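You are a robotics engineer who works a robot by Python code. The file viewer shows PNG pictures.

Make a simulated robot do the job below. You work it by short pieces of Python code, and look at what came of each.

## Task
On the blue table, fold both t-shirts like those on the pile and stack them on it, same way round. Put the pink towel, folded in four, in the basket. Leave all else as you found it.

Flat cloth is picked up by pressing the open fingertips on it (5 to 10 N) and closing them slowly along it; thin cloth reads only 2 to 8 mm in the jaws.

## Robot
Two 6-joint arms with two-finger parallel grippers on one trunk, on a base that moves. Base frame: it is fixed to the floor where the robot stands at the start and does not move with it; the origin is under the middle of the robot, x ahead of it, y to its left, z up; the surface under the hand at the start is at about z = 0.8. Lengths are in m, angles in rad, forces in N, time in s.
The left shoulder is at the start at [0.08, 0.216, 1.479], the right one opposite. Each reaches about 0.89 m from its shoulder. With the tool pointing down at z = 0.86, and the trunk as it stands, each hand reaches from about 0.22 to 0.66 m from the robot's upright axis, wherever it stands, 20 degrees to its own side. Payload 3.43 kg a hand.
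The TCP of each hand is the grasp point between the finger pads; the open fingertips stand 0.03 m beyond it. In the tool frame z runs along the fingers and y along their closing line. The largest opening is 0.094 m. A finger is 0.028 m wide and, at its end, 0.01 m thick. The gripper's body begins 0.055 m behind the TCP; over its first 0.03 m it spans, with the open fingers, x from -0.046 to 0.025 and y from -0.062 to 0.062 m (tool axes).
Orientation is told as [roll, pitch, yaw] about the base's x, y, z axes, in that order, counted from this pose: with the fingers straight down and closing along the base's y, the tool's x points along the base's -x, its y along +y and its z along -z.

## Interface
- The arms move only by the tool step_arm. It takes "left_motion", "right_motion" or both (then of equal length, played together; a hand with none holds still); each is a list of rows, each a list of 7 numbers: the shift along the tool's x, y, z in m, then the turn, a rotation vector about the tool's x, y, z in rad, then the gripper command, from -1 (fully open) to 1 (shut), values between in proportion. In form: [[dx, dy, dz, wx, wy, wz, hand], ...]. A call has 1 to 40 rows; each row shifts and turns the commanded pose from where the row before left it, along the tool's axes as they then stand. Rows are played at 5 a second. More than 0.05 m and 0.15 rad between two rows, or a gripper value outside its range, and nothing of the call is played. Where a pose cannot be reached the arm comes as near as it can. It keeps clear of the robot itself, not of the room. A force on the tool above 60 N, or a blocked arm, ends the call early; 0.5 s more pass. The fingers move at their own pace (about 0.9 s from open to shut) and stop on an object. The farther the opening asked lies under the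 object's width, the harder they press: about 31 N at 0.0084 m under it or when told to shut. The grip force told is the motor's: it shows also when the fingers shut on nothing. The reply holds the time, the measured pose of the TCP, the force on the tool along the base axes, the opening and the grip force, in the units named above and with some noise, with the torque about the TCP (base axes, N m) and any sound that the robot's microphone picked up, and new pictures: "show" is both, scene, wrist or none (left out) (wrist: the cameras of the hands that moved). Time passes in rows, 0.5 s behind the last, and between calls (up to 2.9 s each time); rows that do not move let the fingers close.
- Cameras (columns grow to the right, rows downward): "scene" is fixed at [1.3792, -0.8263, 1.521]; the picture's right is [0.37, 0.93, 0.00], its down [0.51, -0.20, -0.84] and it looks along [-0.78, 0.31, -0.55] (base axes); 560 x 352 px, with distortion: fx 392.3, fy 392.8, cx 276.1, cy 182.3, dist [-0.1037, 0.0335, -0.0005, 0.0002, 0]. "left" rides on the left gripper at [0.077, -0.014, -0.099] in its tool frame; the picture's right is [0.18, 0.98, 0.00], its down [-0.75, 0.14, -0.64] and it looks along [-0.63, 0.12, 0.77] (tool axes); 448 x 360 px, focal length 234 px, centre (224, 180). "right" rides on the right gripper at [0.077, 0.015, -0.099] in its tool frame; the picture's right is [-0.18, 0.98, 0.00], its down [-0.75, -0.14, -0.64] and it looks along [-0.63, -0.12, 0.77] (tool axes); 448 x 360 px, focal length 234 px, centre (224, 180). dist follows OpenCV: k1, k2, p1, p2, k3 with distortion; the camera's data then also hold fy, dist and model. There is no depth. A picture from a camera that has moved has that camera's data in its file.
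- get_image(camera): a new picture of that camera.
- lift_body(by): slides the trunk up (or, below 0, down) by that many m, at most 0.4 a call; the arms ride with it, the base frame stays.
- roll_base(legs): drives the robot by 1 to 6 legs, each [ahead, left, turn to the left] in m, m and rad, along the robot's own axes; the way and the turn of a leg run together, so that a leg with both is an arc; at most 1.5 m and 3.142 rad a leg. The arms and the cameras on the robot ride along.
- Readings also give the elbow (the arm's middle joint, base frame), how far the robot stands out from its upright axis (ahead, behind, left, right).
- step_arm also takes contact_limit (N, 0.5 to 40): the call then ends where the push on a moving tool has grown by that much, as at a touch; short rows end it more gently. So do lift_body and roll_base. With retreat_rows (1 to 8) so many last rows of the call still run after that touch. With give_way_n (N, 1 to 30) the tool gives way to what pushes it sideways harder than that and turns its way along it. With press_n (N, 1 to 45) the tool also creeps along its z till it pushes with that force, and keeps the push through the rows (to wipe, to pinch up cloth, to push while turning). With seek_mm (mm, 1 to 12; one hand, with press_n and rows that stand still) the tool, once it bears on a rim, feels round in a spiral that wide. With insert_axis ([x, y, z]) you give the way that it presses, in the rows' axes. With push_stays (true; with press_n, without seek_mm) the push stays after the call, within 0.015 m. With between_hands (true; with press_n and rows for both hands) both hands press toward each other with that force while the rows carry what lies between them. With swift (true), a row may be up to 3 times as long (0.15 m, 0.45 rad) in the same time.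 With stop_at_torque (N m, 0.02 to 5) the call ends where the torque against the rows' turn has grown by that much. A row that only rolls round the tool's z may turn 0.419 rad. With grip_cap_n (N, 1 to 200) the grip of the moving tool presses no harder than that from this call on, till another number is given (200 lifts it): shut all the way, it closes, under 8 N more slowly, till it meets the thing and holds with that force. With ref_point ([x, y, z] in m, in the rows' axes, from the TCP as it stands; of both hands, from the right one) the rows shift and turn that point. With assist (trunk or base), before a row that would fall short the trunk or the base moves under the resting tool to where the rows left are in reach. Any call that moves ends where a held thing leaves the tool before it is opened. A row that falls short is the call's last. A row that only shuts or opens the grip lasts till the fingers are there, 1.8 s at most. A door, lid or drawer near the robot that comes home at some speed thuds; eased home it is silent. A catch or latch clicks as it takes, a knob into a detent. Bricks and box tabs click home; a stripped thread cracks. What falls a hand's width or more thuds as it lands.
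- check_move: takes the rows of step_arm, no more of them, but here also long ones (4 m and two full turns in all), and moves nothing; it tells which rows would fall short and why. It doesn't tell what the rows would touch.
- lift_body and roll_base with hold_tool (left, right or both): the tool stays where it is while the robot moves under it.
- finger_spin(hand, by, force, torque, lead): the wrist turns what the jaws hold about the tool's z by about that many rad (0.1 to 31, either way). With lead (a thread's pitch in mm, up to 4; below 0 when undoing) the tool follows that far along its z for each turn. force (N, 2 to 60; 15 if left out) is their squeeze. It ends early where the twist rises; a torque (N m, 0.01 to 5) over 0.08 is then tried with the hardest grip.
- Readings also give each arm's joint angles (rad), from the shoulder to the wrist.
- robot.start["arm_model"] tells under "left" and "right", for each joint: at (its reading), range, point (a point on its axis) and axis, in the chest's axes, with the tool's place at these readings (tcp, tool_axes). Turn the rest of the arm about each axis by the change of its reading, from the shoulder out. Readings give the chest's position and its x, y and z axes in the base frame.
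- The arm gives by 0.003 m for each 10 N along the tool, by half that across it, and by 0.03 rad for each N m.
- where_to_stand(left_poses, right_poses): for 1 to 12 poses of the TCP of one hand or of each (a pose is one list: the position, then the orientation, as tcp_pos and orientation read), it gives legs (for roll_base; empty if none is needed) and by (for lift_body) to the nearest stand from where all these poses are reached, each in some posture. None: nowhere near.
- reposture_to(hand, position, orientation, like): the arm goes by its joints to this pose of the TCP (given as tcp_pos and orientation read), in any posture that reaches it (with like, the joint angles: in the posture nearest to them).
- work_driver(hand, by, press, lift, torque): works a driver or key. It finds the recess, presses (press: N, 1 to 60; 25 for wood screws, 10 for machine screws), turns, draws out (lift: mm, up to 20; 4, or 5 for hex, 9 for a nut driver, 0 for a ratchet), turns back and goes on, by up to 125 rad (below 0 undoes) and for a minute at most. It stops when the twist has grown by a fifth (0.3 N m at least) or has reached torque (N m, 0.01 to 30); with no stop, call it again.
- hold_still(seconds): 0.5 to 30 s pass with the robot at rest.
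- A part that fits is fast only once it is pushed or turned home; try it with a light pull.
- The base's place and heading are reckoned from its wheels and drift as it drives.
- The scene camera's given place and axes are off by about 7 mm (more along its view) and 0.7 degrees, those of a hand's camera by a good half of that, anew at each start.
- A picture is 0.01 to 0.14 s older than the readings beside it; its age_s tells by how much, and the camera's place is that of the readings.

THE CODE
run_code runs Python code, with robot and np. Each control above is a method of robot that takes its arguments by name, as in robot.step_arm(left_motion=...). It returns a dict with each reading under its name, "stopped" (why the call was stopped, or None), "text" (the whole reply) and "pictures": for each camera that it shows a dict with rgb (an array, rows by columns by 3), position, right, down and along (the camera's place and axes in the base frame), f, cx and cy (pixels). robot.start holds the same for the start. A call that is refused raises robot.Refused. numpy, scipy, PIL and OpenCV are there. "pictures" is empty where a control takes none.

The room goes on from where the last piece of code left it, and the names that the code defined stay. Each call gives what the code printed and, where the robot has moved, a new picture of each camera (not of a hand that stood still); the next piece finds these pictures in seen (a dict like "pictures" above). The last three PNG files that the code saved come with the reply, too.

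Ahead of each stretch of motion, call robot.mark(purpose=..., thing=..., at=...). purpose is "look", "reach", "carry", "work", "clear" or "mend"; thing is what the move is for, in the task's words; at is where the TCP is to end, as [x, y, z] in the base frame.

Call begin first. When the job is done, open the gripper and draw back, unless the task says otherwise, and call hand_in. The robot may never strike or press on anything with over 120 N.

Request:
begin()

```text
The code runs in /workdir/runs/start0.
t: 0.0
left_tcp_pos: [0.5643, 0.0832, 1.0581]
left_orientation: [0.0, 0.0, 0.0]
left_force: [0.0, 0.0, 0.0]
left_moment: [0.0, 0.0, 0.0]
left_gripper_width: 0.0941
left_grasp_force: 0.1
left_joint angles: [-0.267, 0.464, 0.0, 1.513, 0.0, -1.977, 0.267]
left_elbow: [0.268, 0.164, 1.172]
right_tcp_pos: [0.339, -0.3125, 0.9992]
right_orientation: [0.0, 0.0, -0.002]
right_force: [0.0, 0.0, 0.0]
right_moment: [0.0, 0.0, 0.0]
right_gripper_width: 0.0941
right_grasp_force: 0.0
right_joint angles: [0.358, -0.187, 0.0, 2.154, 0.0, -1.965, -0.356]
right_elbow: [0.051, -0.205, 1.116]
trunk travel left (down, up): [-0.811, 0.029]
robot x, y, heading: [0.0005, 0.0043, -0.003]
stands out: [0.61, 0.33, 0.3, 0.37]
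chest position: [0.0003, -0.0001, 1.479]
chest axes: [[1.0, 0.0, -0.0002], [0.0, 1.0, 0.0], [0.0002, 0.0, 1.0]]
at 0 s; pictures: scene, right, left
```

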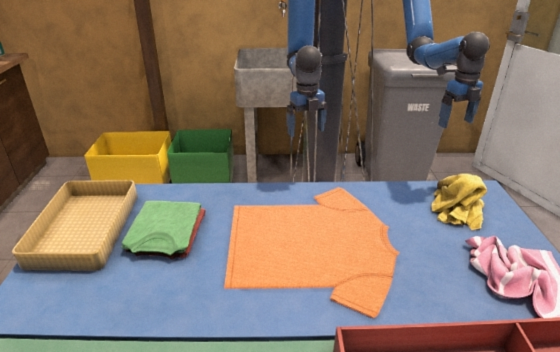

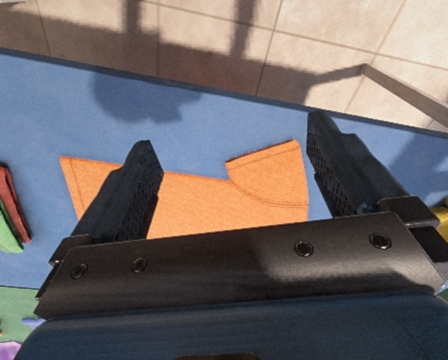

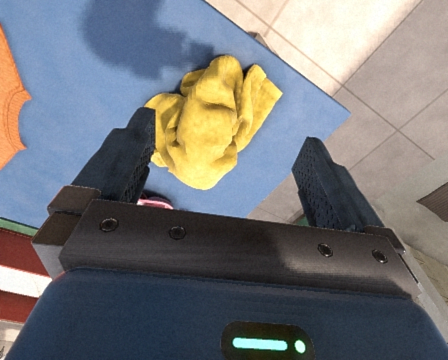

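```python
import os, json
from PIL import Image
print(robot.start.keys())
print({k:v for k,v in robot.start.items() if k not in('pictures','text')})
for k,p in robot.start['pictures'].items():
    print(k,{a:b for a,b in p.items() if a!='rgb'})
def up(rgb,name,box=None,s=3):
    im=Image.fromarray(np.asarray(rgb).astype(np.uint8))
    if box: im=im.crop(box)
    im=im.resize((int(im.width*s),int(im.height*s)),Image.BICUBIC); im.save(name)
P=robot.start['pictures']
up(P['scene']['rgb'],'a.png',None,3)
up(P['scene']['rgb'],'b.png',(100,180,240,280),8)
up(P['scene']['rgb'],'c.png',(410,160,560,340),6)
print(os.getcwd(), os.listdir('.'))
print([m for m in dir(robot) if not m.startswith('_')])
```

```text
dict_keys(['stopped', 'text', 't', 'left_tcp_pos', 'left_orientation', 'left_force', 'left_moment', 'left_gripper_width', 'left_grasp_force', 'left_joint angles', 'left_elbow', 'right_tcp_pos', 'right_orientation', 'right_force', 'right_moment', 'right_gripper_width', 'right_grasp_force', 'right_joint angles', 'right_elbow', 'trunk travel left (down, up)', 'robot x, y, heading', 'stands out', 'chest position', 'chest axes', 'pictures', 'arm_model'])
{'stopped': None, 't': 0.0, 'left_tcp_pos': [0.5643, 0.0832, 1.0581], 'left_orientation': [0.0, 0.0, 0.0], 'left_force': [0.0, 0.0, 0.0], 'left_moment': [0.0, 0.0, 0.0], 'left_gripper_width': 0.0941, 'left_grasp_force': 0.1, 'left_joint angles': [-0.267, 0.464, 0.0, 1.513, 0.0, -1.977, 0.267], 'left_elbow': [0.268, 0.164, 1.172], 'right_tcp_pos': [0.339, -0.3125, 0.9992], 'right_orientation': [0.0, 0.0, -0.002], 'right_force': [0.0, 0.0, 0.0], 'right_moment': [0.0, 0.0, 0.0], 'right_gripper_width': 0.0941, 'right_grasp_force': 0.0, 'right_joint angles': [0.358, -0.187, 0.0, 2.154, 0.0, -1.965, -0.356], 'right_elbow': [0.051, -0.205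, 1.116], 'trunk travel left (down, up)': [-0.811, 0.029], 'robot x, y, heading': [0.0005, 0.0043, -0.003], 'stands out': [0.61, 0.33, 0.3, 0.37], 'chest position': [0.0003, -0.0001, 1.479], 'chest axes': [[1.0, 0.0, -0.0002], [0.0, 1.0, 0.0], [0.0002, 0.0, 1.0]], 'arm_model': {'left': {'at': [-0.26686, 0.46443, 0.0, 1.51337, 0.00017, -1.97693, 0.26686], 'range': [[-1.8675, 1.8675], [-1.15192, 2.16421], [0.0, 0.0], [0.03491, 2.56563], [-2.86234, 2.86234], [-2.00713, 2.00713], [-3.00197, 3.00197]], 'point': [[0.0797, 0.2157, 0.1021], [0.0797, 0.2157, 0.0002], [0.1267, 0.2028, -0.097], [0.2683, 0.1641, -0.3072], [0.3724, 0.1357, -0.301], [0.5637, 0.0833, -0.2155], [0.5637, 0.0833, -0.2855]], 'axis': [[-0.0002, 0.0, 1.0], [-0.2638, -0.9646, 0.0], [0.0, 0.0, 0.0], [-0.2638, -0.9646, 0.0], [-0.8858, 0.2422, -0.3959], [-0.2638, -0.9646, 0.0001], [-0.0008, 0.0004, 1.0]], 'slides': [False, False, False, False, False, False, False], 'tcp': [0.5638, 0.0833, -0.4205], 'tool_axes': [[-1.0, 0.0002, -0.0008], [0.0002, 1.0, -0.0004], [0.0008, -0.0004, -1.0]]}, 'right': {'at': [0.35797, -0.18745, 0.0, 2.15391, 0.00017, -1.96542, -0.3564], 'range': [[-1.8675, 1.8675], [-1.15192, 2.16421], [0.0, 0.0], [0.03491, 2.56563], [-2.86234, 2.86234], [-2.00713, 2.00713], [-3.00197, 3.00197]], 'point': [[0.0797, -0.2156, 0.1021], [0.0797, -0.2156, 0.0002], [0.0608, -0.2085, -0.1066], [0.0506, -0.2047, -0.3628], [0.1518, -0.2425, -0.3577], [0.3384, -0.3123, -0.2744], [0.3384, -0.3123, -0.3444]], 'axis': [[0.0002, 0.0, -1.0], [-0.3504, -0.9366, 0.0], [0.0, 0.0, 0.0], [-0.3504, -0.9366, 0.0], [0.8641, -0.3233, 0.3856], [-0.3504, -0.9366, -0.0002], [0.0012, -0.0002, -1.0]], 'slides': [False, False, False, False, False, False, False], 'tcp': [0.3386, -0.3124, -0.4794], 'tool_axes': [[-1.0, 0.0015, -0.0012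], [0.0015, 1.0, -0.0002], [0.0012, -0.0002, -1.0]]}}}
scene {'position': array([ 1.3792, -0.8263,  1.521 ]), 'right': array([0.3702, 0.929 , 0.    ]), 'down': array([ 0.5091, -0.2029, -0.8364]), 'along': array([-0.777 ,  0.3096, -0.5481]), 'f': 392.3, 'cx': 276.1, 'cy': 182.3, 'fy': 392.8, 'dist': array([-0.1037,  0.0335, -0.0005,  0.0002,  0.    ]), 'model': 'radial', 'age_s': 0.096}
right {'position': array([ 0.2612, -0.2979,  1.0989]), 'right': array([ 0.186 ,  0.9825, -0.0018]), 'down': array([ 0.7518, -0.1411,  0.6441]), 'along': array([ 0.6326, -0.1212, -0.765 ]), 'f': 234.4, 'cx': 224.0, 'cy': 180.0, 'age_s': 0.099}
left {'position': array([0.4879, 0.0692, 1.1575]), 'right': array([-0.1833,  0.983 , -0.0027]), 'down': array([0.7524, 0.1421, 0.6433]), 'along': array([ 0.6328,  0.1159, -0.7657]), 'f': 234.4, 'cx': 224.0, 'cy': 180.0, 'age_s': 0.119}
/workdir/runs/start0 ['now.json', '.link', '.new', 'a.png', '.mark', 'c.png', '.shown', 'printed.txt', 'pics', 'b.png']
['Refused', 'start']
at 0 s; pictures: a.png, b.png, c.png
```

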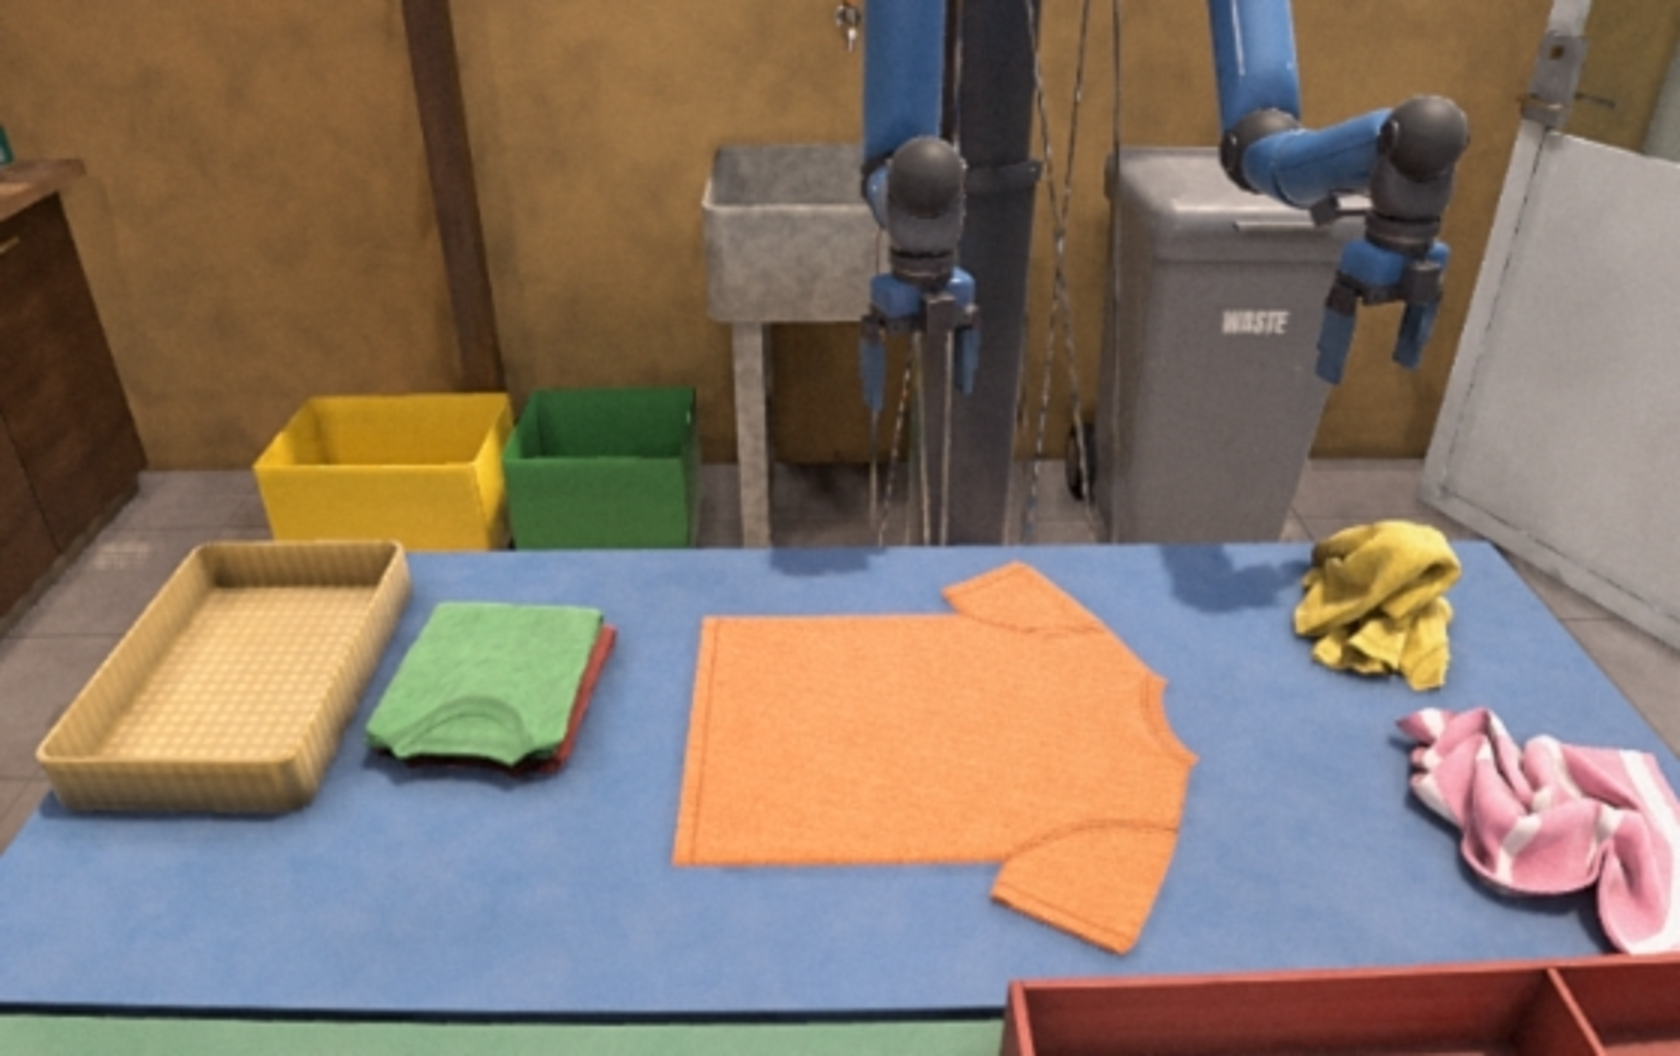

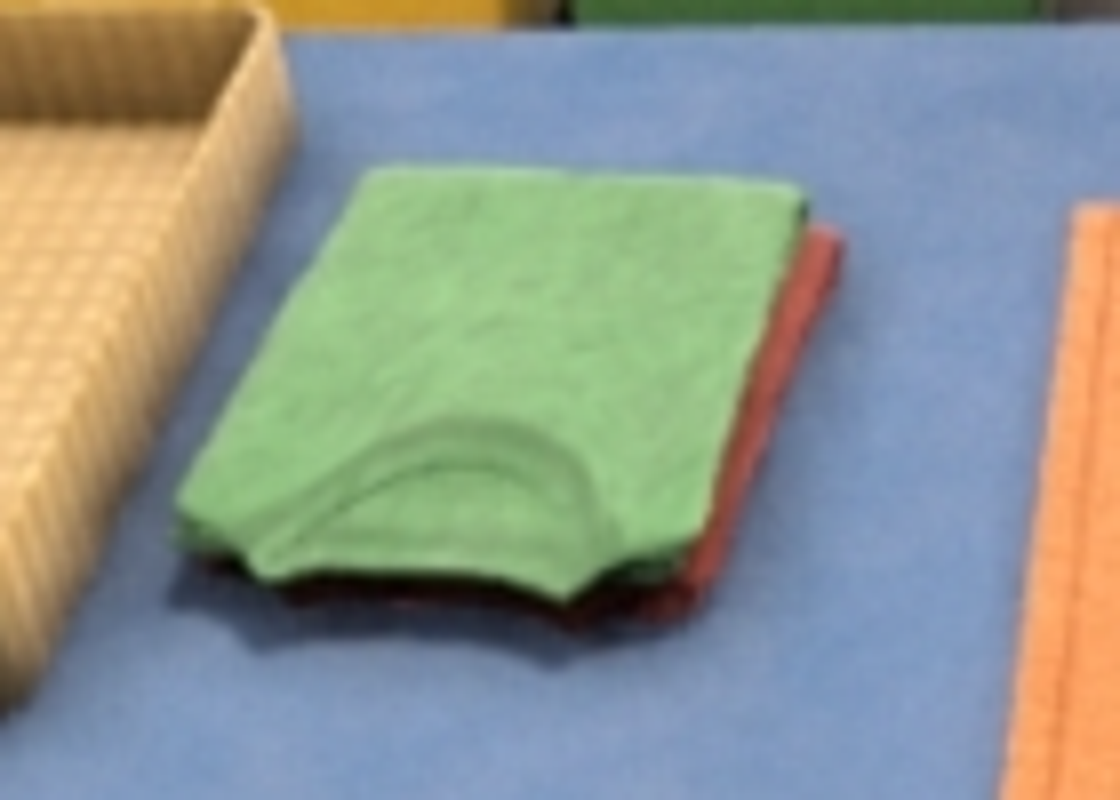

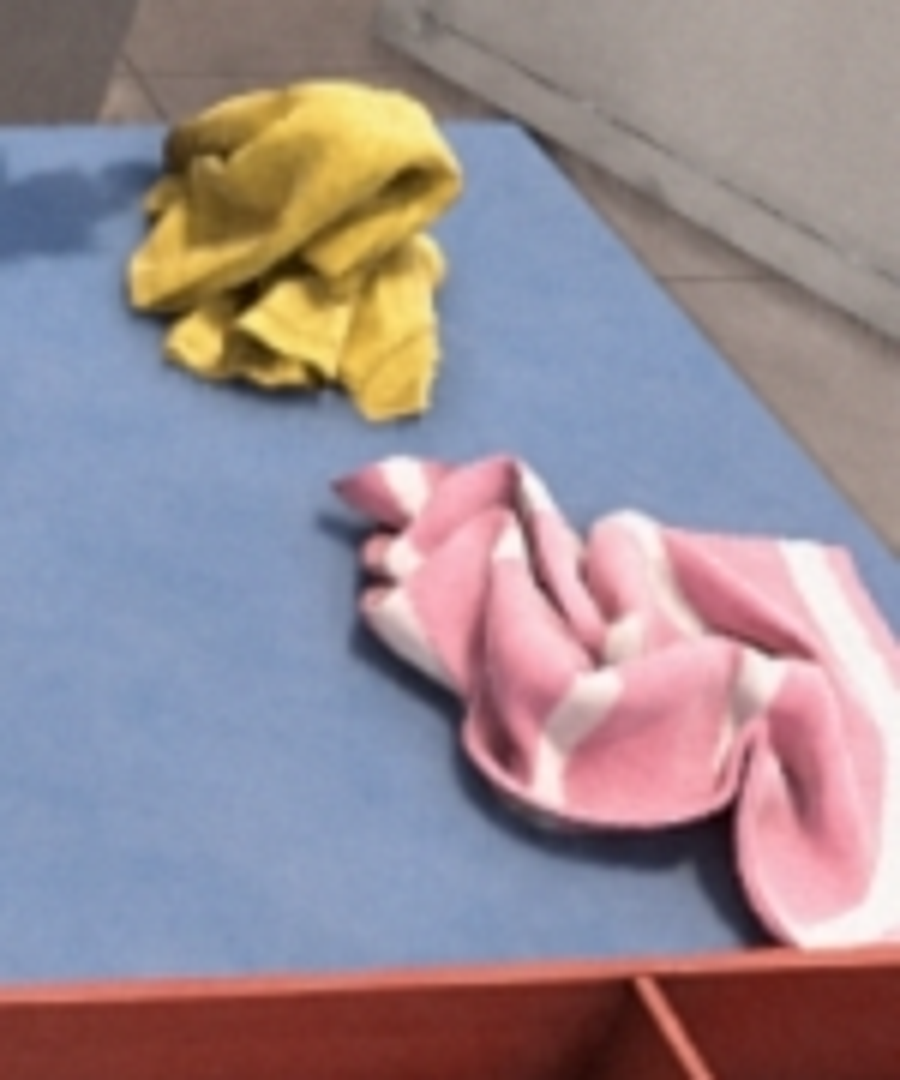

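```python
import cv2
from scipy.spatial.transform import Rotation as Rot
from PIL import ImageDraw
def proj(cam,X):
    X=np.atleast_2d(np.asarray(X,float)); d=X-cam['position']
    z=d@cam['along']; x=d@cam['right']/z; y=d@cam['down']/z
    if 'dist' in cam and cam.get('dist') is not None:
        k1,k2,p1,p2,k3=cam['dist']; r2=x*x+y*y; f=1+k1*r2+k2*r2*r2+k3*r2**3
        x,y=x*f+2*p1*x*y+p2*(r2+2*x*x), y*f+p1*(r2+2*y*y)+2*p2*x*y
    out=np.stack([cam['cx']+cam['f']*x, cam['cy']+cam.get('fy',cam['f'])*y],-1)
    out[z<=0.01]=-1e4
    return out
def ray(cam,px):
    x=(px[0]-cam['cx'])/cam['f']; y=(px[1]-cam['cy'])/cam.get('fy',cam['f'])
    if 'dist' in cam and cam.get('dist') is not None:
        k1,k2,p1,p2,k3=cam['dist']; x0,y0=x,y
        for _ in range(20):
            r2=x*x+y*y; f=1+k1*r2+k2*r2*r2+k3*r2**3
            x=(x0-(2*p1*x*y+p2*(r2+2*x*x)))/f; y=(y0-(p1*(r2+2*y*y)+2*p2*x*y))/f
    d=cam['along']+x*cam['right']+y*cam['down']; return d/np.linalg.norm(d)
def bp(cam,px,z=0.8):
    d=ray(cam,px); t=(z-cam['position'][2])/d[2]; return cam['position']+t*d
def tri(obs):
    A=np.zeros((3,3)); b=np.zeros(3)
    for cam,px in obs:
        d=ray(cam,px); M=np.eye(3)-np.outer(d,d); A+=M; b+=M@cam['position']
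    X=np.linalg.solve(A,b)
    return X,[float(np.linalg.norm(np.cross(X-c['position'],ray(c,p)))) for c,p in obs]
S=P['scene']
for n,px in dict(c1=(497.5,181),e1=(140,183.5),e2=(300,182),f1=(0,334),f2=(330,336),l1=(0,285),l2=(16,264),r1=(559,255)).items():
    print(n,bp(S,px).round(3))
print('tri corner',tri([(S,(497.5,181)),(P['left'],(350,114))]))
print('hem near',tri([(S,(234.5,206)),(P['right'],(59,156))]))
print('sleeve',tri([(S,(339.5,187.5)),(P['right'],(298,140))]))
print('sleeve2',tri([(S,(314,197.5)),(P['right'],(225,162))]))
print('neck',tri([(S,(388.5,227)),(P['left'],(31,97))]),tri([(S,(398.5,253.5)),(P['left'],(26,148))]))
up(P['left']['rgb'],'a.png');up(P['right']['rgb'],'b.png')
```

```text
c1 [0.635 0.299 0.8  ]
e1 [ 0.194 -0.849  0.8  ]
e2 [ 0.385 -0.344  0.8  ]
f1 [ 0.696 -1.205  0.8  ]
f2 [ 0.952 -0.533  0.8  ]
l1 [ 0.536 -1.23   0.8  ]
l2 [ 0.468 -1.202  0.8  ]
r1 [0.978 0.163 0.8  ]
tri corner (array([0.61915554, 0.31406874, 0.78385563]), [0.006469664034431906, 0.006469664034432055])
hem near (array([ 0.41909102, -0.58726176,  0.79295593]), [0.004355944125268439, 0.0043559441252683335])
sleeve (array([ 0.45526528, -0.22735119,  0.79419355]), [0.0036861126102386687, 0.0036861126102385447])
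sleeve2 (array([ 0.47646839, -0.33700778,  0.79474216]), [0.0006054246326593184, 0.0006054246326592381])
neck (array([ 0.6824827 , -0.20110515,  0.79170434]), [0.005495592364043865, 0.00549559236404385]) (array([ 0.78633561, -0.24201648,  0.7916853 ]), [0.005828557251722397, 0.0058285572517223095])
at 0 s; pictures: a.png, b.png
```

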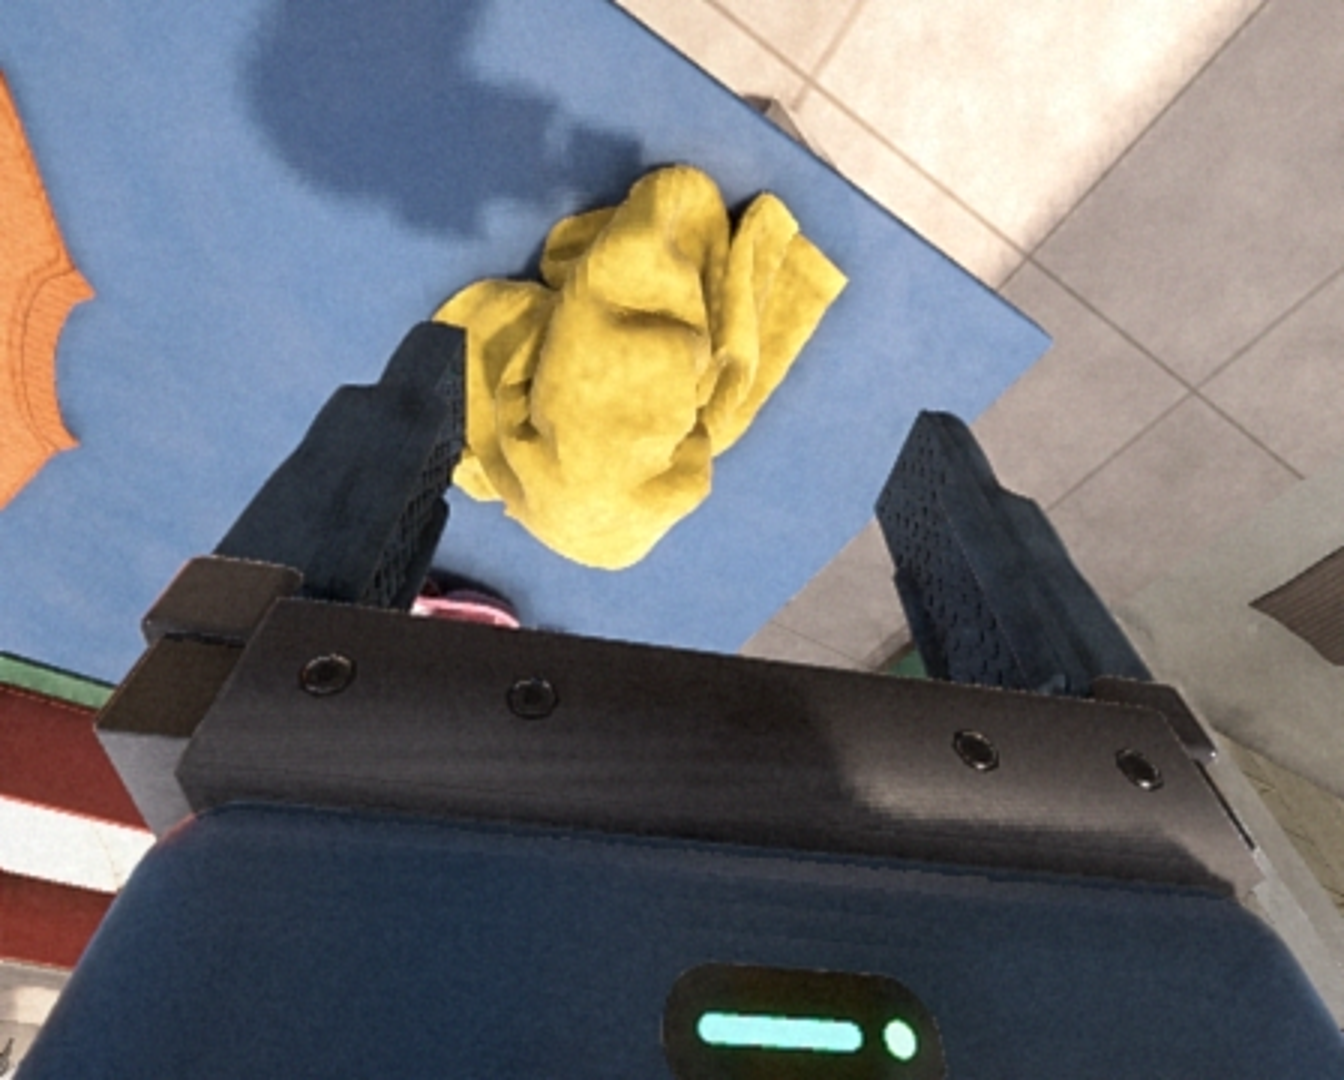

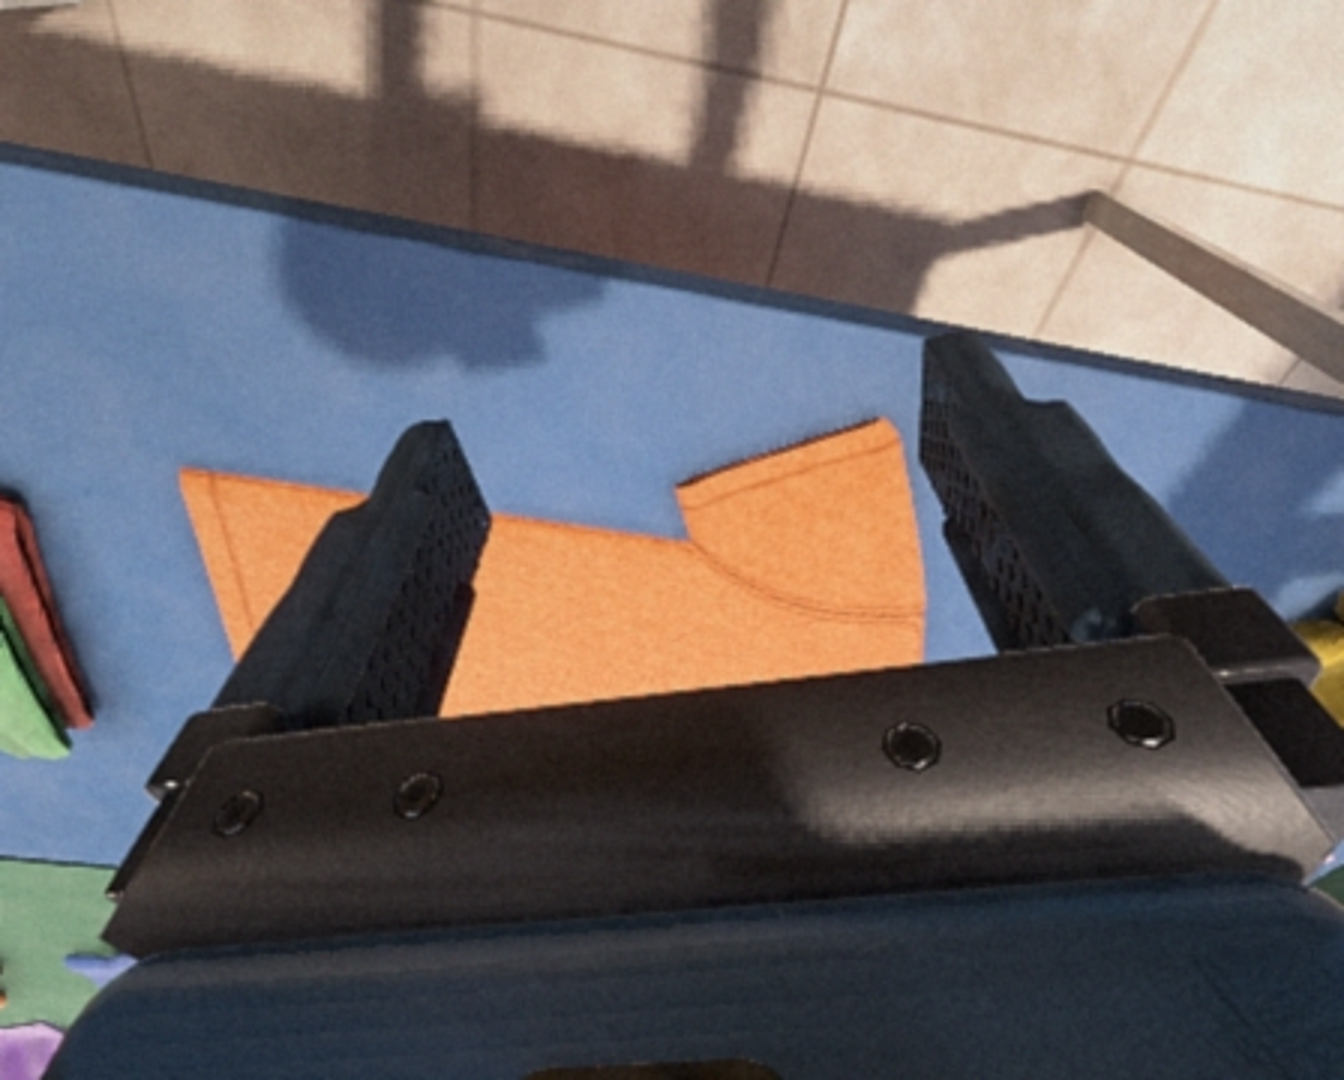

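```python
TH=np.deg2rad(-21.0)
RT=Rot.from_euler('z',TH).as_matrix()   # table->base
def T2B(p): return RT@np.asarray(p,float)
def B2T(p): return RT.T@np.asarray(p,float)
ZT=0.797
def ortho(cam,xr=(0.40,1.2),yr=(-1.05,0.6),z=None,ppm=1000,grid=0.1,name=None,marks=(),rgb=None):
    z=ZT if z is None else z
    xs=np.arange(xr[0],xr[1],1/ppm); ys=np.arange(yr[0],yr[1],1/ppm)
    Y,X=np.meshgrid(ys,xs); pts=np.stack([X.ravel(),Y.ravel(),np.full(X.size,z)],-1)@RT.T
    uv=proj(cam,pts).astype(np.float32).reshape(X.shape+(2,))
    src=np.asarray(cam['rgb'] if rgb is None else rgb).astype(np.uint8)
    im=cv2.remap(src,uv[...,0]-0.5,uv[...,1]-0.5,cv2.INTER_CUBIC)
    if name is None: return im
    I=Image.fromarray(im); d=ImageDraw.Draw(I,'RGBA')
    if grid:
        for x in np.arange(np.ceil(xr[0]/grid-1e-6)*grid,xr[1],grid):
            r=(x-xr[0])*ppm; d.line([(0,r),(I.width,r)],fill=(255,255,255,70)); d.text((2,r+1),'%.2f'%x,fill=(255,255,0,255))
        for y in np.arange(np.ceil(yr[0]/grid-1e-6)*grid,yr[1],grid):
            c=(y-yr[0])*ppm; d.line([(c,0),(c,I.height)],fill=(255,255,255,70)); d.text((c+2,12),'%.2f'%y,fill=(255,255,0,255))
    for m in marks:
        c=(m[1]-yr[0])*ppm; r=(m[0]-xr[0])*ppm; d.ellipse([c-4,r-4,c+4,r+4],outline=(255,0,0,255),width=2)
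    I.save(name); return im
def avg_img(camn,n=6):
    ims=[]
    for i in range(n):
        r=robot.get_image(camera=camn); c=r['pictures'][camn]; ims.append(np.asarray(c['rgb'],float))
    c=dict(c); c['rgb']=np.mean(ims,0).round().astype(np.uint8); return c
S0=avg_img('scene')
ortho(S0,name='a.png')
ortho(P['right'],name='b.png')
ortho(P['left'],name='c.png')
```

```text
at 0 s; pictures: a.png, b.png, c.png
```

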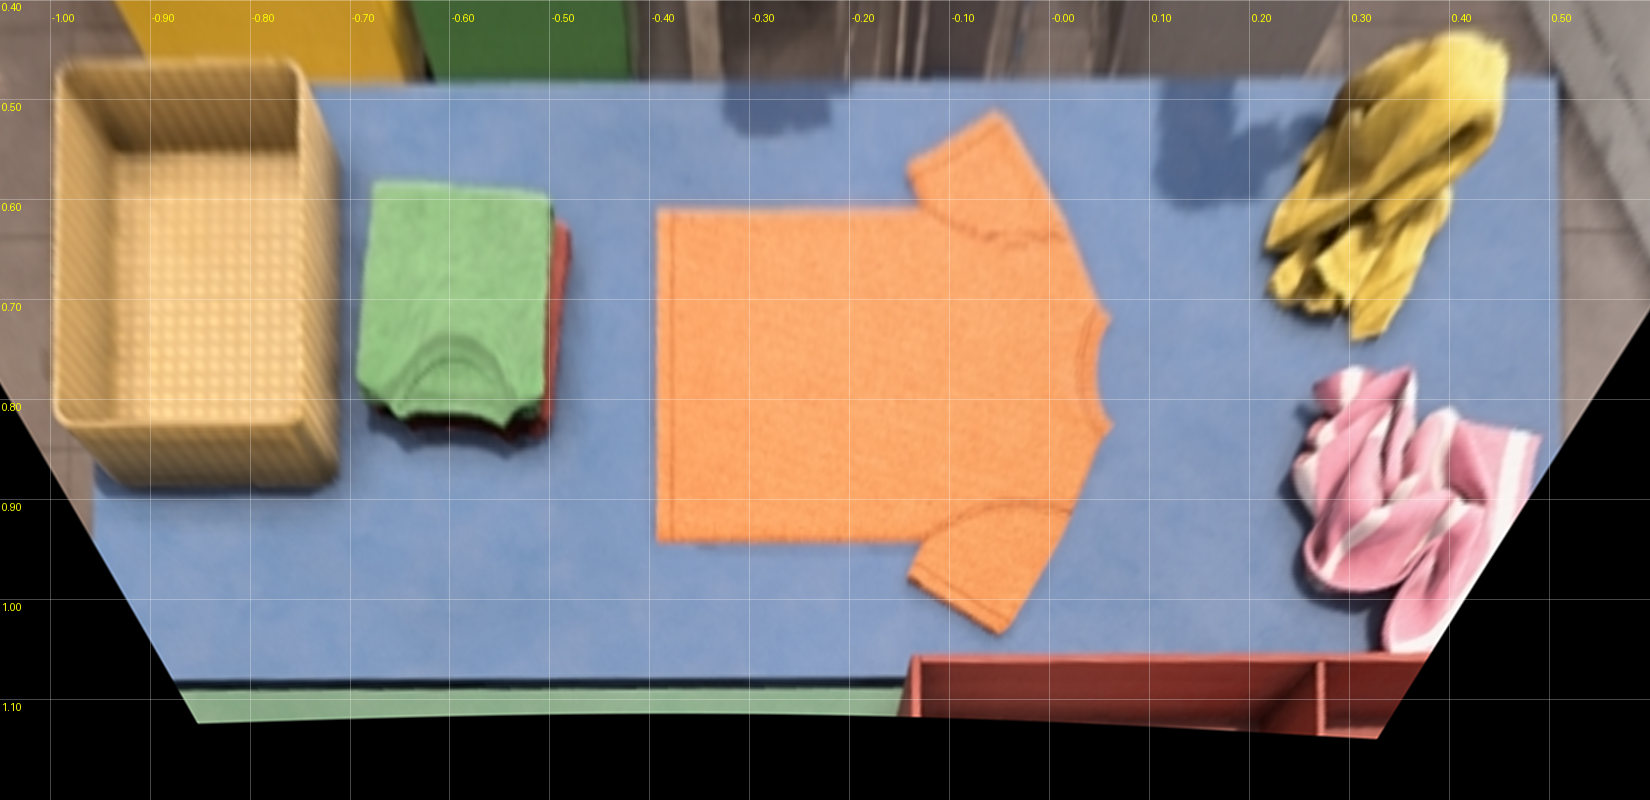

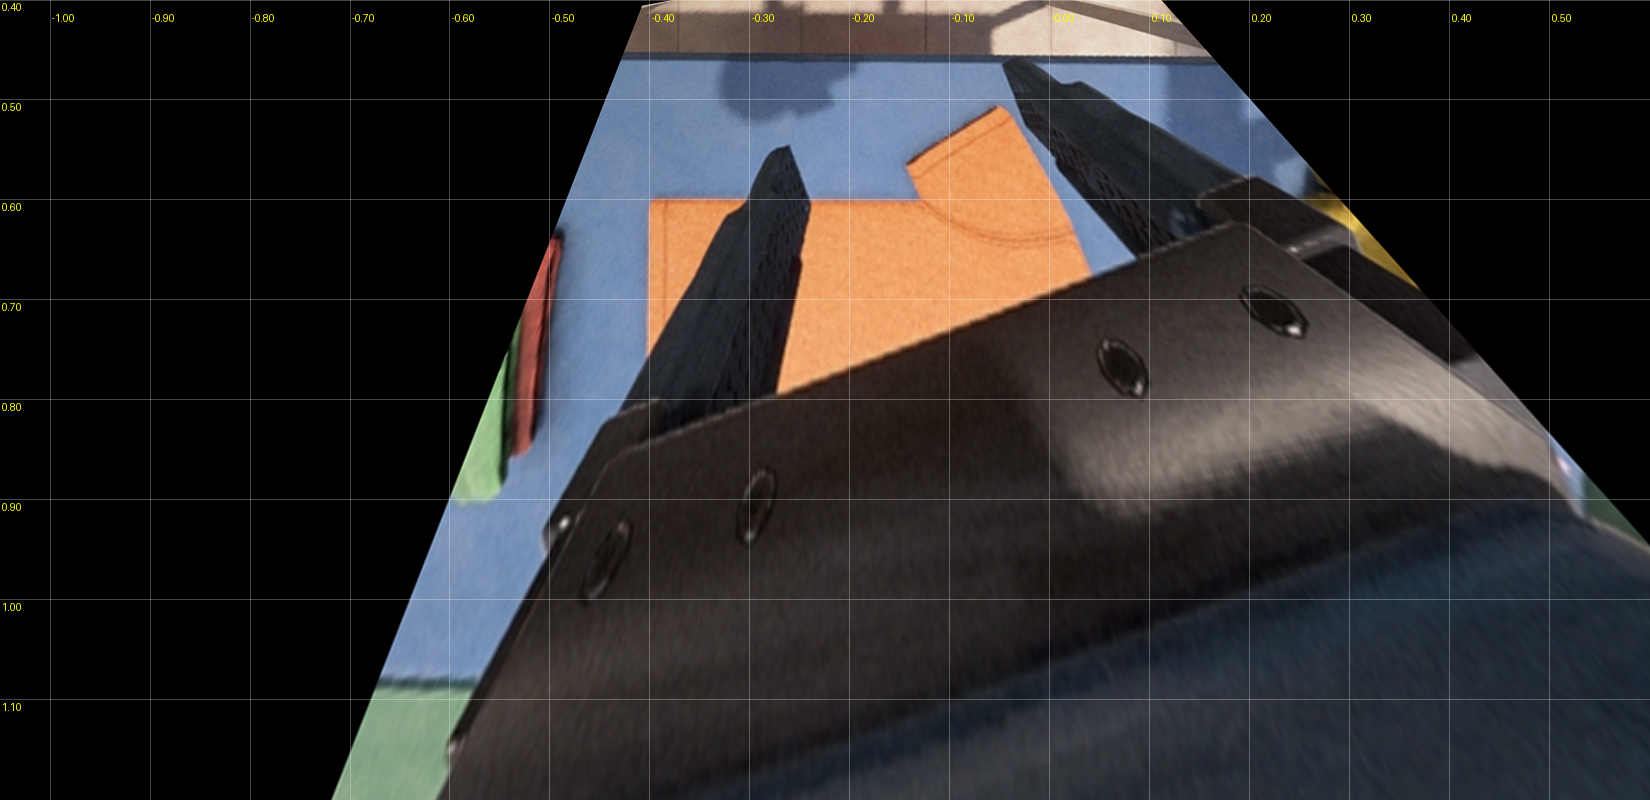

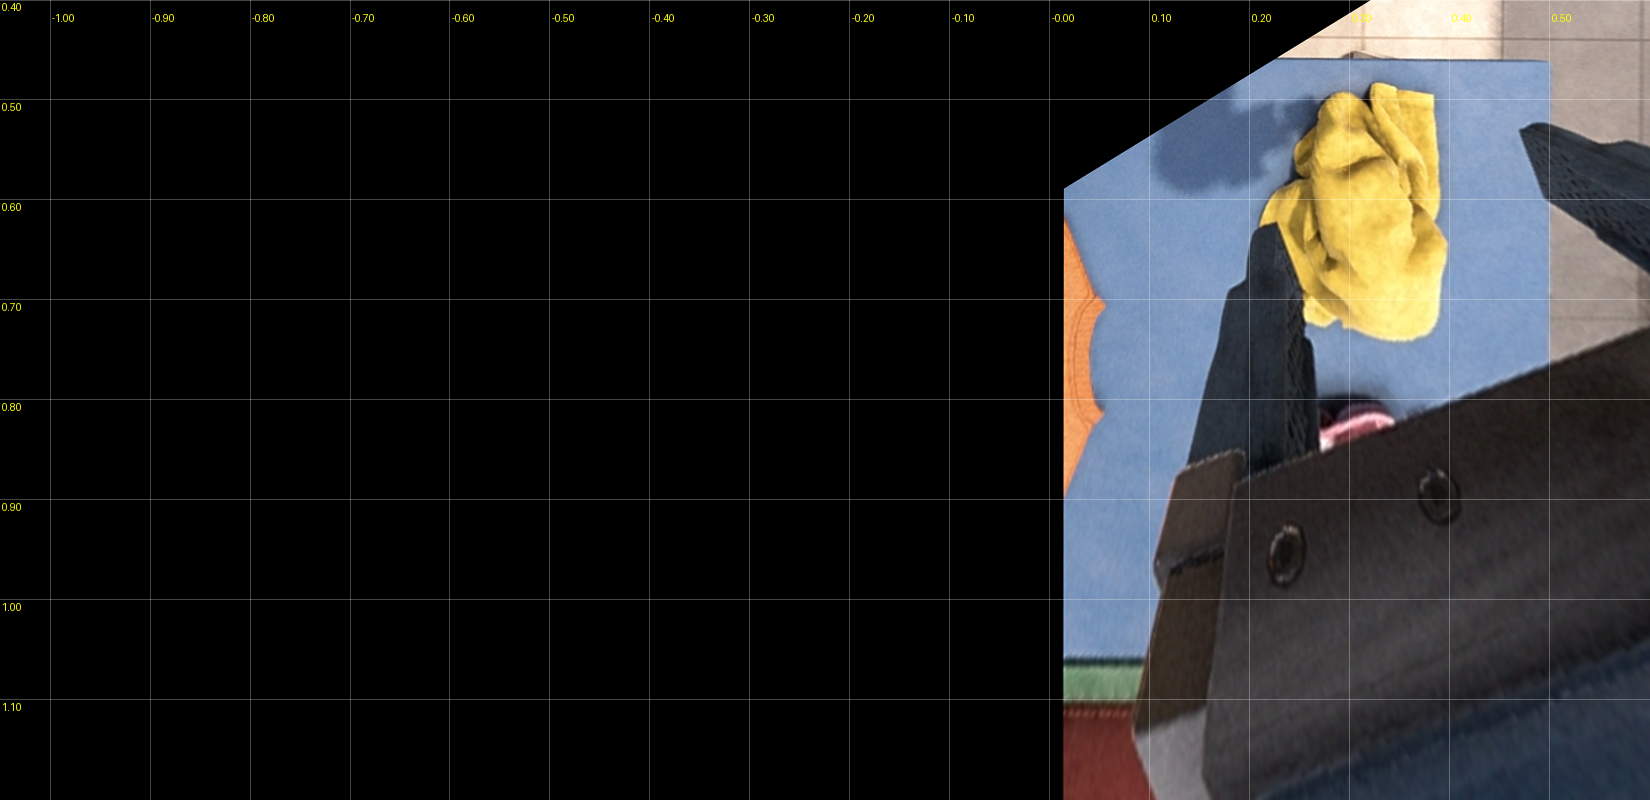

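```python
from scipy.optimize import least_squares
AM=robot.start['arm_model']
R0=np.array([[-1,0,0],[0,1,0],[0,0,-1.]])
def ori2R(o): return Rot.from_euler('xyz',o).as_matrix()@R0
def R2ori(R): return Rot.from_matrix(R@R0.T).as_euler('xyz')
def fk(h,q,full=False):
    m=AM[h]; R=np.eye(3); t=np.zeros(3); pts=[]
    for i in range(7):
        a=np.array(m['axis'][i]); p=np.array(m['point'][i]); pts.append(R@p+t)
        if np.linalg.norm(a)<.5: continue
        Ri=Rot.from_rotvec(a/np.linalg.norm(a)*(q[i]-m['at'][i])).as_matrix()
        t=R@(p-Ri@p)+t; R=R@Ri
    out=(R@np.array(m['tcp'])+t, R@np.array(m['tool_axes']).T)
    return out+(pts,) if full else out
IDX=[0,1,3,4,5,6]
def ik(h,p,R,q0=None):
    m=AM[h]; lo=np.array([m['range'][i][0] for i in IDX])+.01; hi=np.array([m['range'][i][1] for i in IDX])-.01
    q0=np.array(m['at'] if q0 is None else q0,float)
    def f(x):
        q=np.zeros(7); q[IDX]=x; pp,RR=fk(h,q)
        return np.r_[pp-p,0.2*Rot.from_matrix(RR@R.T).as_rotvec()]
    s=least_squares(f,np.clip(q0[IDX],lo+1e-4,hi-1e-4),bounds=(lo,hi),xtol=1e-6,ftol=1e-6)
    q=np.zeros(7); q[IDX]=s.x
    return q,np.linalg.norm(s.fun)
# map of reach, tool down / leaned, in chest frame, along the line straight ahead of the shoulder
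for hz in (1.479,1.40,1.33,1.25):
  for z in (0.83,0.95,1.10,1.25):
    out=[]
    for tilt in (0,20,40,60):
        ok=[x for x in np.arange(0.1,1.0,0.025) if ik('left',np.array([x,0.216,z-hz]),ori2R([0,-np.deg2rad(tilt),0]))[1]<1e-3]
        out.append((tilt,round(min(ok),2),round(max(ok),2)) if ok else (tilt,None))
    print(hz,z,[tuple(float(a) if a is not None else None for a in o) for o in out])
```

```text
1.479 0.83 [(0.0, 0.1, 0.6), (20.0, 0.1, 0.65), (40.0, 0.1, 0.67), (60.0, 0.1, 0.65)]
1.479 0.95 [(0.0, 0.1, 0.67), (20.0, 0.12, 0.72), (40.0, 0.18, 0.77), (60.0, 0.18, 0.77)]
1.479 1.1 [(0.0, 0.62, 0.72), (20.0, 0.35, 0.8), (40.0, 0.37, 0.85), (60.0, 0.25, 0.87)]
1.479 1.25 [(0.0, 0.75, 0.75), (20.0, 0.7, 0.82), (40.0, 0.52, 0.87), (60.0, 0.5, 0.92)]
1.4 0.83 [(0.0, 0.1, 0.65), (20.0, 0.1, 0.7), (40.0, 0.12, 0.75), (60.0, 0.12, 0.75)]
1.4 0.95 [(0.0, 0.2, 0.7), (20.0, 0.25, 0.77), (40.0, 0.2, 0.82), (60.0, 0.22, 0.82)]
1.4 1.1 [(0.0, 0.7, 0.75), (20.0, 0.62, 0.82), (40.0, 0.45, 0.87), (60.0, 0.45, 0.9)]
1.4 1.25 [(0.0, 0.75, 0.75), (20.0, 0.75, 0.82), (40.0, 0.65, 0.87), (60.0, 0.52, 0.92)]
1.33 0.83 [(0.0, 0.1, 0.67), (20.0, 0.15, 0.75), (40.0, 0.18, 0.8), (60.0, 0.2, 0.8)]
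1.33 0.95 [(0.0, 0.62, 0.72), (20.0, 0.35, 0.8), (40.0, 0.37, 0.85), (60.0, 0.25, 0.87)]
1.33 1.1 [(0.0, 0.75, 0.75), (20.0, 0.7, 0.82), (40.0, 0.5, 0.87), (60.0, 0.5, 0.92)]
1.33 1.25 [(0.0, 0.75, 0.75), (20.0, 0.77, 0.82), (40.0, 0.7, 0.87), (60.0, 0.55, 0.92)]
1.25 0.83 [(0.0, 0.57, 0.72), (20.0, 0.3, 0.77), (40.0, 0.27, 0.82), (60.0, 0.25, 0.85)]
1.25 0.95 [(0.0, 0.7, 0.75), (20.0, 0.62, 0.82), (40.0, 0.45, 0.87), (60.0, 0.45, 0.9)]
1.25 1.1 [(0.0, 0.75, 0.75), (20.0, 0.75, 0.82), (40.0, 0.65, 0.87), (60.0, 0.52, 0.92)]
1.25 1.25 [(0.0, None), (20.0, 0.77, 0.8), (40.0, 0.75, 0.87), (60.0, 0.62, 0.92)]
at 0 s; pictures: none, as the robot has not moved
```

```python
from scipy.spatial.transform import Slerp
from scipy.interpolate import PchipInterpolator, CubicSpline
ST=dict(robot.start)
GW={'left':0.094,'right':0.094}
D=np.deg2rad
def upd(r):
    for k,v in r.items():
        if k not in('pictures',): ST[k]=v
    return r
def pose(h):   # in table axes
    return B2T(ST[h+'_tcp_pos']), RT.T@ori2R(ST[h+'_orientation'])
def OR(yaw=0,tx=0,ty=0):
    """yaw deg about z; then fingers leaned so that they point toward +X by tx deg, toward +Y by ty deg (table axes)"""
    v=np.array([D(ty),-D(tx),0.]); return Rot.from_rotvec(v).as_matrix()@Rot.from_euler('z',D(yaw)).as_matrix()@R0
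def tip(p,R): return np.asarray(p,float)-0.03*R[:,2]    # TCP for a fingertip place
def base_T():
    x,y,a=ST['robot x, y, heading']; p=B2T([x,y,0]); return p[0],p[1],a-TH
def show(r=None):
    for h in('left','right'):
        p,R=pose(h); print(h,'tcp',p.round(4),'tip',(p+.03*R[:,2]).round(4),'z',R[:,2].round(2),'y',R[:,1].round(2),'F',B2T(ST[h+'_force']).round(1),'w',ST[h+'_gripper_width'],'g',ST[h+'_grasp_force'],'q',np.round(ST[h+'_joint angles'],2))
    print('t',ST['t'],'base',np.round(base_T(),4),'chest z',ST['chest position'][2],'stopped',ST.get('stopped'))
    if r is not None:
        known=('t:','left_','right_','trunk travel','robot x','stands out','chest ')
        ex=[l for l in r['text'].split('\n') if l.strip() and not l.startswith(known)]
        if ex: print('>>',ex)
def gcmd(w): return float(np.clip(1-2*w/0.094,-1,1))
def to_rows(h,seq,start=None):
    p,R=pose(h) if start is None else start; rows=[]
    for (p2,R2,w) in seq:
        rows.append([float(a) for a in np.r_[R.T@(np.asarray(p2)-p),Rot.from_matrix(R.T@R2).as_rotvec(),gcmd(w)]]); p,R=np.asarray(p2),R2
    return rows
def plan(wps,v=0.042,wv=0.13,n=None,starts=None,ease=True):
    """wps: {hand:[(p,R,w),...]} same count for both hands; smooth path through them; returns {hand:[(p,R,w)] per row}"""
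    K=len(next(iter(wps.values()))); full={}
    for h,l in wps.items():
        s=(pose(h)+(GW[h],)) if not(starts and h in starts) else starts[h]
        f=[s]
        for (p,R,w) in l: f.append((f[-1][0] if p is None else np.asarray(p,float),f[-1][1] if R is None else R,f[-1][2] if w is None else w))
        full[h]=f
    seg=[max(max(np.linalg.norm(f[i+1][0]-f[i][0])/v,Rot.from_matrix(f[i][1].T@f[i+1][1]).magnitude()/wv,0.3) for f in full.values()) for i in range(K)]
    kn=np.r_[0,np.cumsum(seg)]
    F={h:(PchipInterpolator(kn,[a[0] for a in f]),Slerp(kn,Rot.from_matrix([a[1] for a in f])),[a[2] for a in f]) for h,f in full.items()}
    N=n or int(np.ceil(kn[-1]+(1.5 if ease else 0)))
    while True:
        wgt=np.ones(N)
        if ease and N>=4: wgt[0]=.55; wgt[-1]=.35; wgt[-2]=.75
        s=np.clip(np.cumsum(wgt)/wgt.sum()*kn[-1],0,kn[-1])
        out={h:[(a(x),b(x).as_matrix(),float(np.interp(x,kn,c))) for x in s] for h,(a,b,c) in F.items()}
        ok=True
        for h in out:
            r=np.array(to_rows(h,out[h],full[h][0][:2]))
            if np.linalg.norm(r[:,:3],axis=1).max()>0.0495 or np.linalg.norm(r[:,3:6],axis=1).max()>0.148: ok=False
        if ok: return out
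        N+=1
def chk(seqs):
    for h in seqs:
        rows=to_rows(h,seqs[h])
        if len(rows)>40: print('rows',len(rows))
    r=robot.check_move(**{h+'_motion':to_rows(h,s)[:40] for h,s in seqs.items()}); print('check:',r['text'][:900]); return r
def run(seqs,quiet=False,**kw):
    N=len(next(iter(seqs.values()))); allrows={h:to_rows(h,s) for h,s in seqs.items()}
    for i in range(0,N,40):
        r=upd(robot.step_arm(**{h+'_motion':a[i:i+40] for h,a in allrows.items()},**kw))
        for h in seqs: GW[h]=seqs[h][min(i+39,N-1)][2]
        if r['stopped']: break
    if not quiet: show(r)
    return r
def simik(seqs,base=None,cz=None,q0=None,verbose=True):
    bx,by,ba=base_T() if base is None else base; cz=ST['chest position'][2] if cz is None else cz
    Rb=Rot.from_euler('z',ba).as_matrix(); res={}
    for h,s in seqs.items():
        q=np.array(ST[h+'_joint angles'] if q0 is None else q0[h]); qs=[];es=[]
        for p,R,w in s:
            q,e=ik(h,Rb.T@(np.asarray(p)-[bx,by,cz]),Rb.T@R,q); qs.append(q); es.append(e)
        qs=np.array(qs); res[h]=qs
        if verbose: print(h,'n',len(s),'maxerr %.4f at %d'%(max(es),np.argmax(es)),'maxdq',np.abs(np.diff(qs,axis=0)).max(0).round(2)[IDX] if len(s)>1 else '','qmin',qs.min(0).round(2)[IDX],'qmax',qs.max(0).round(2)[IDX])
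    return res
def leg_to(X,Y,a=0.0):
    bx,by,ba=base_T(); d=np.array([X-bx,Y-by,0]); th=a-ba
    l=Rot.from_euler('z',-(ba+th/2)).as_matrix()@d/np.sinc(th/2/np.pi); return [float(l[0]),float(l[1]),float(th)]
def mark(purpose,thing,at): robot.mark(purpose=purpose,thing=thing,at=[float(a) for a in T2B(at)])
show(); print(leg_to(0.31,-0.22))
for h,Y,yaw in(('left',-0.06,-90),('right',-0.375,90)):
    for X,z,tx,cz in ((0.54,0.8,0,1.479),(0.63,0.8,0,1.479),(0.69,0.92,0,1.479),(0.83,0.82,-30,1.479),(0.74,0.82,-30,1.479),(1.0,0.8,0,1.3),(0.91,0.8,0,1.3),(0.86,0.92,20,1.3),(0.72,0.83,40,1.3)):
        R=OR(yaw,tx); q0=np.array(AM[h]['at']); q0[6]=1.5*np.sign(-yaw)*-1
        q,e=ik(h,tip([X,Y,z],R)-[0.31,-0.22,cz],R,q0); print(h,X,z,tx,cz,q.round(2),round(e,4))
up(S0['rgb'],'a.png',(260,0,400,190),6)
```

```text
left tcp [0.497  0.2799 1.0581] tip [0.497  0.2799 1.0281] z [ 0.  0. -1.] y [-0.36  0.93  0.  ] F [0. 0. 0.] w 0.0941 g 0.1 q [-0.27  0.46  0.    1.51  0.   -1.98  0.27]
right tcp [ 0.4285 -0.1703  0.9992] tip [ 0.4285 -0.1703  0.9692] z [ 0.  0. -1.] y [-0.36  0.93  0.  ] F [0. 0. 0.] w 0.0941 g 0.0 q [ 0.36 -0.19  0.    2.15  0.   -1.96 -0.36]
t 0.0 base [-0.0011  0.0042  0.3635] chest z 1.479 stopped None
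[0.26689168930269486, -0.2782599767699254, -0.3635191429188092]
left 0.54 0.8 0 1.479 [-0.35 -0.5   0.    1.84  0.   -1.34 -1.22] 0.0
left 0.63 0.8 0 1.479 [-0.23 -0.27  0.    1.69  0.   -1.42 -1.34] 0.0
left 0.69 0.92 0 1.479 [-0.18 -0.13  0.    1.95 -0.   -1.81 -1.39] 0.0
left 0.83 0.82 -30 1.479 [-0.1   0.78  0.    0.22  0.05 -1.42 -1.49] 0.0271
left 0.74 0.82 -30 1.479 [-0.12  0.43  0.    0.8   0.06 -1.75 -1.46] 0.0
left 1.0 0.8 0 1.3 [-0.09  0.86  0.    0.66 -0.   -1.51 -1.48] 0.0
left 0.91 0.8 0 1.3 [-0.11  0.5   0.    1.3  -0.   -1.8  -1.46] 0.0
left 0.86 0.92 20 1.3 [-0.14  0.26  0.    2.02 -0.05 -1.94 -1.46] 0.0
left 0.72 0.83 40 1.3 [-0.3  -0.46  0.    2.31 -0.21 -1.18 -1.26] 0.0
right 0.54 0.8 0 1.479 [ 1.86 -1.07  0.    1.87  0.42 -0.84  2.56] 0.0893
right 0.63 0.8 0 1.479 [ 1.86 -1.08  0.    1.78  0.71 -0.84  2.33] 0.1523
right 0.69 0.92 0 1.479 [ 1.86 -1.14  0.    2.08  0.72 -1.22  2.5 ] 0.2043
right 0.83 0.82 -30 1.479 [-0.22  0.84  0.    0.04  2.85  1.29  1.84] 0.0843
right 0.74 0.82 -30 1.479 [-0.26  0.77  0.    0.04  2.85  1.38  1.85] 0.0878
right 1.0 0.8 0 1.3 [-0.19  1.13  0.    0.04  2.85  1.2   1.87] 0.0549
right 0.91 0.8 0 1.3 [-0.23  0.49  0.    1.3   2.85  1.79  1.73] 0.0566
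right 0.86 0.92 20 1.3 [-0.26  0.26  0.    2.01  2.85  1.94  1.71] 0.0369
right 0.72 0.83 40 1.3 [-0.37 -0.46  0.    2.3   2.85  1.19  1.97] 0.0069
at 0 s; pictures: a.png
```

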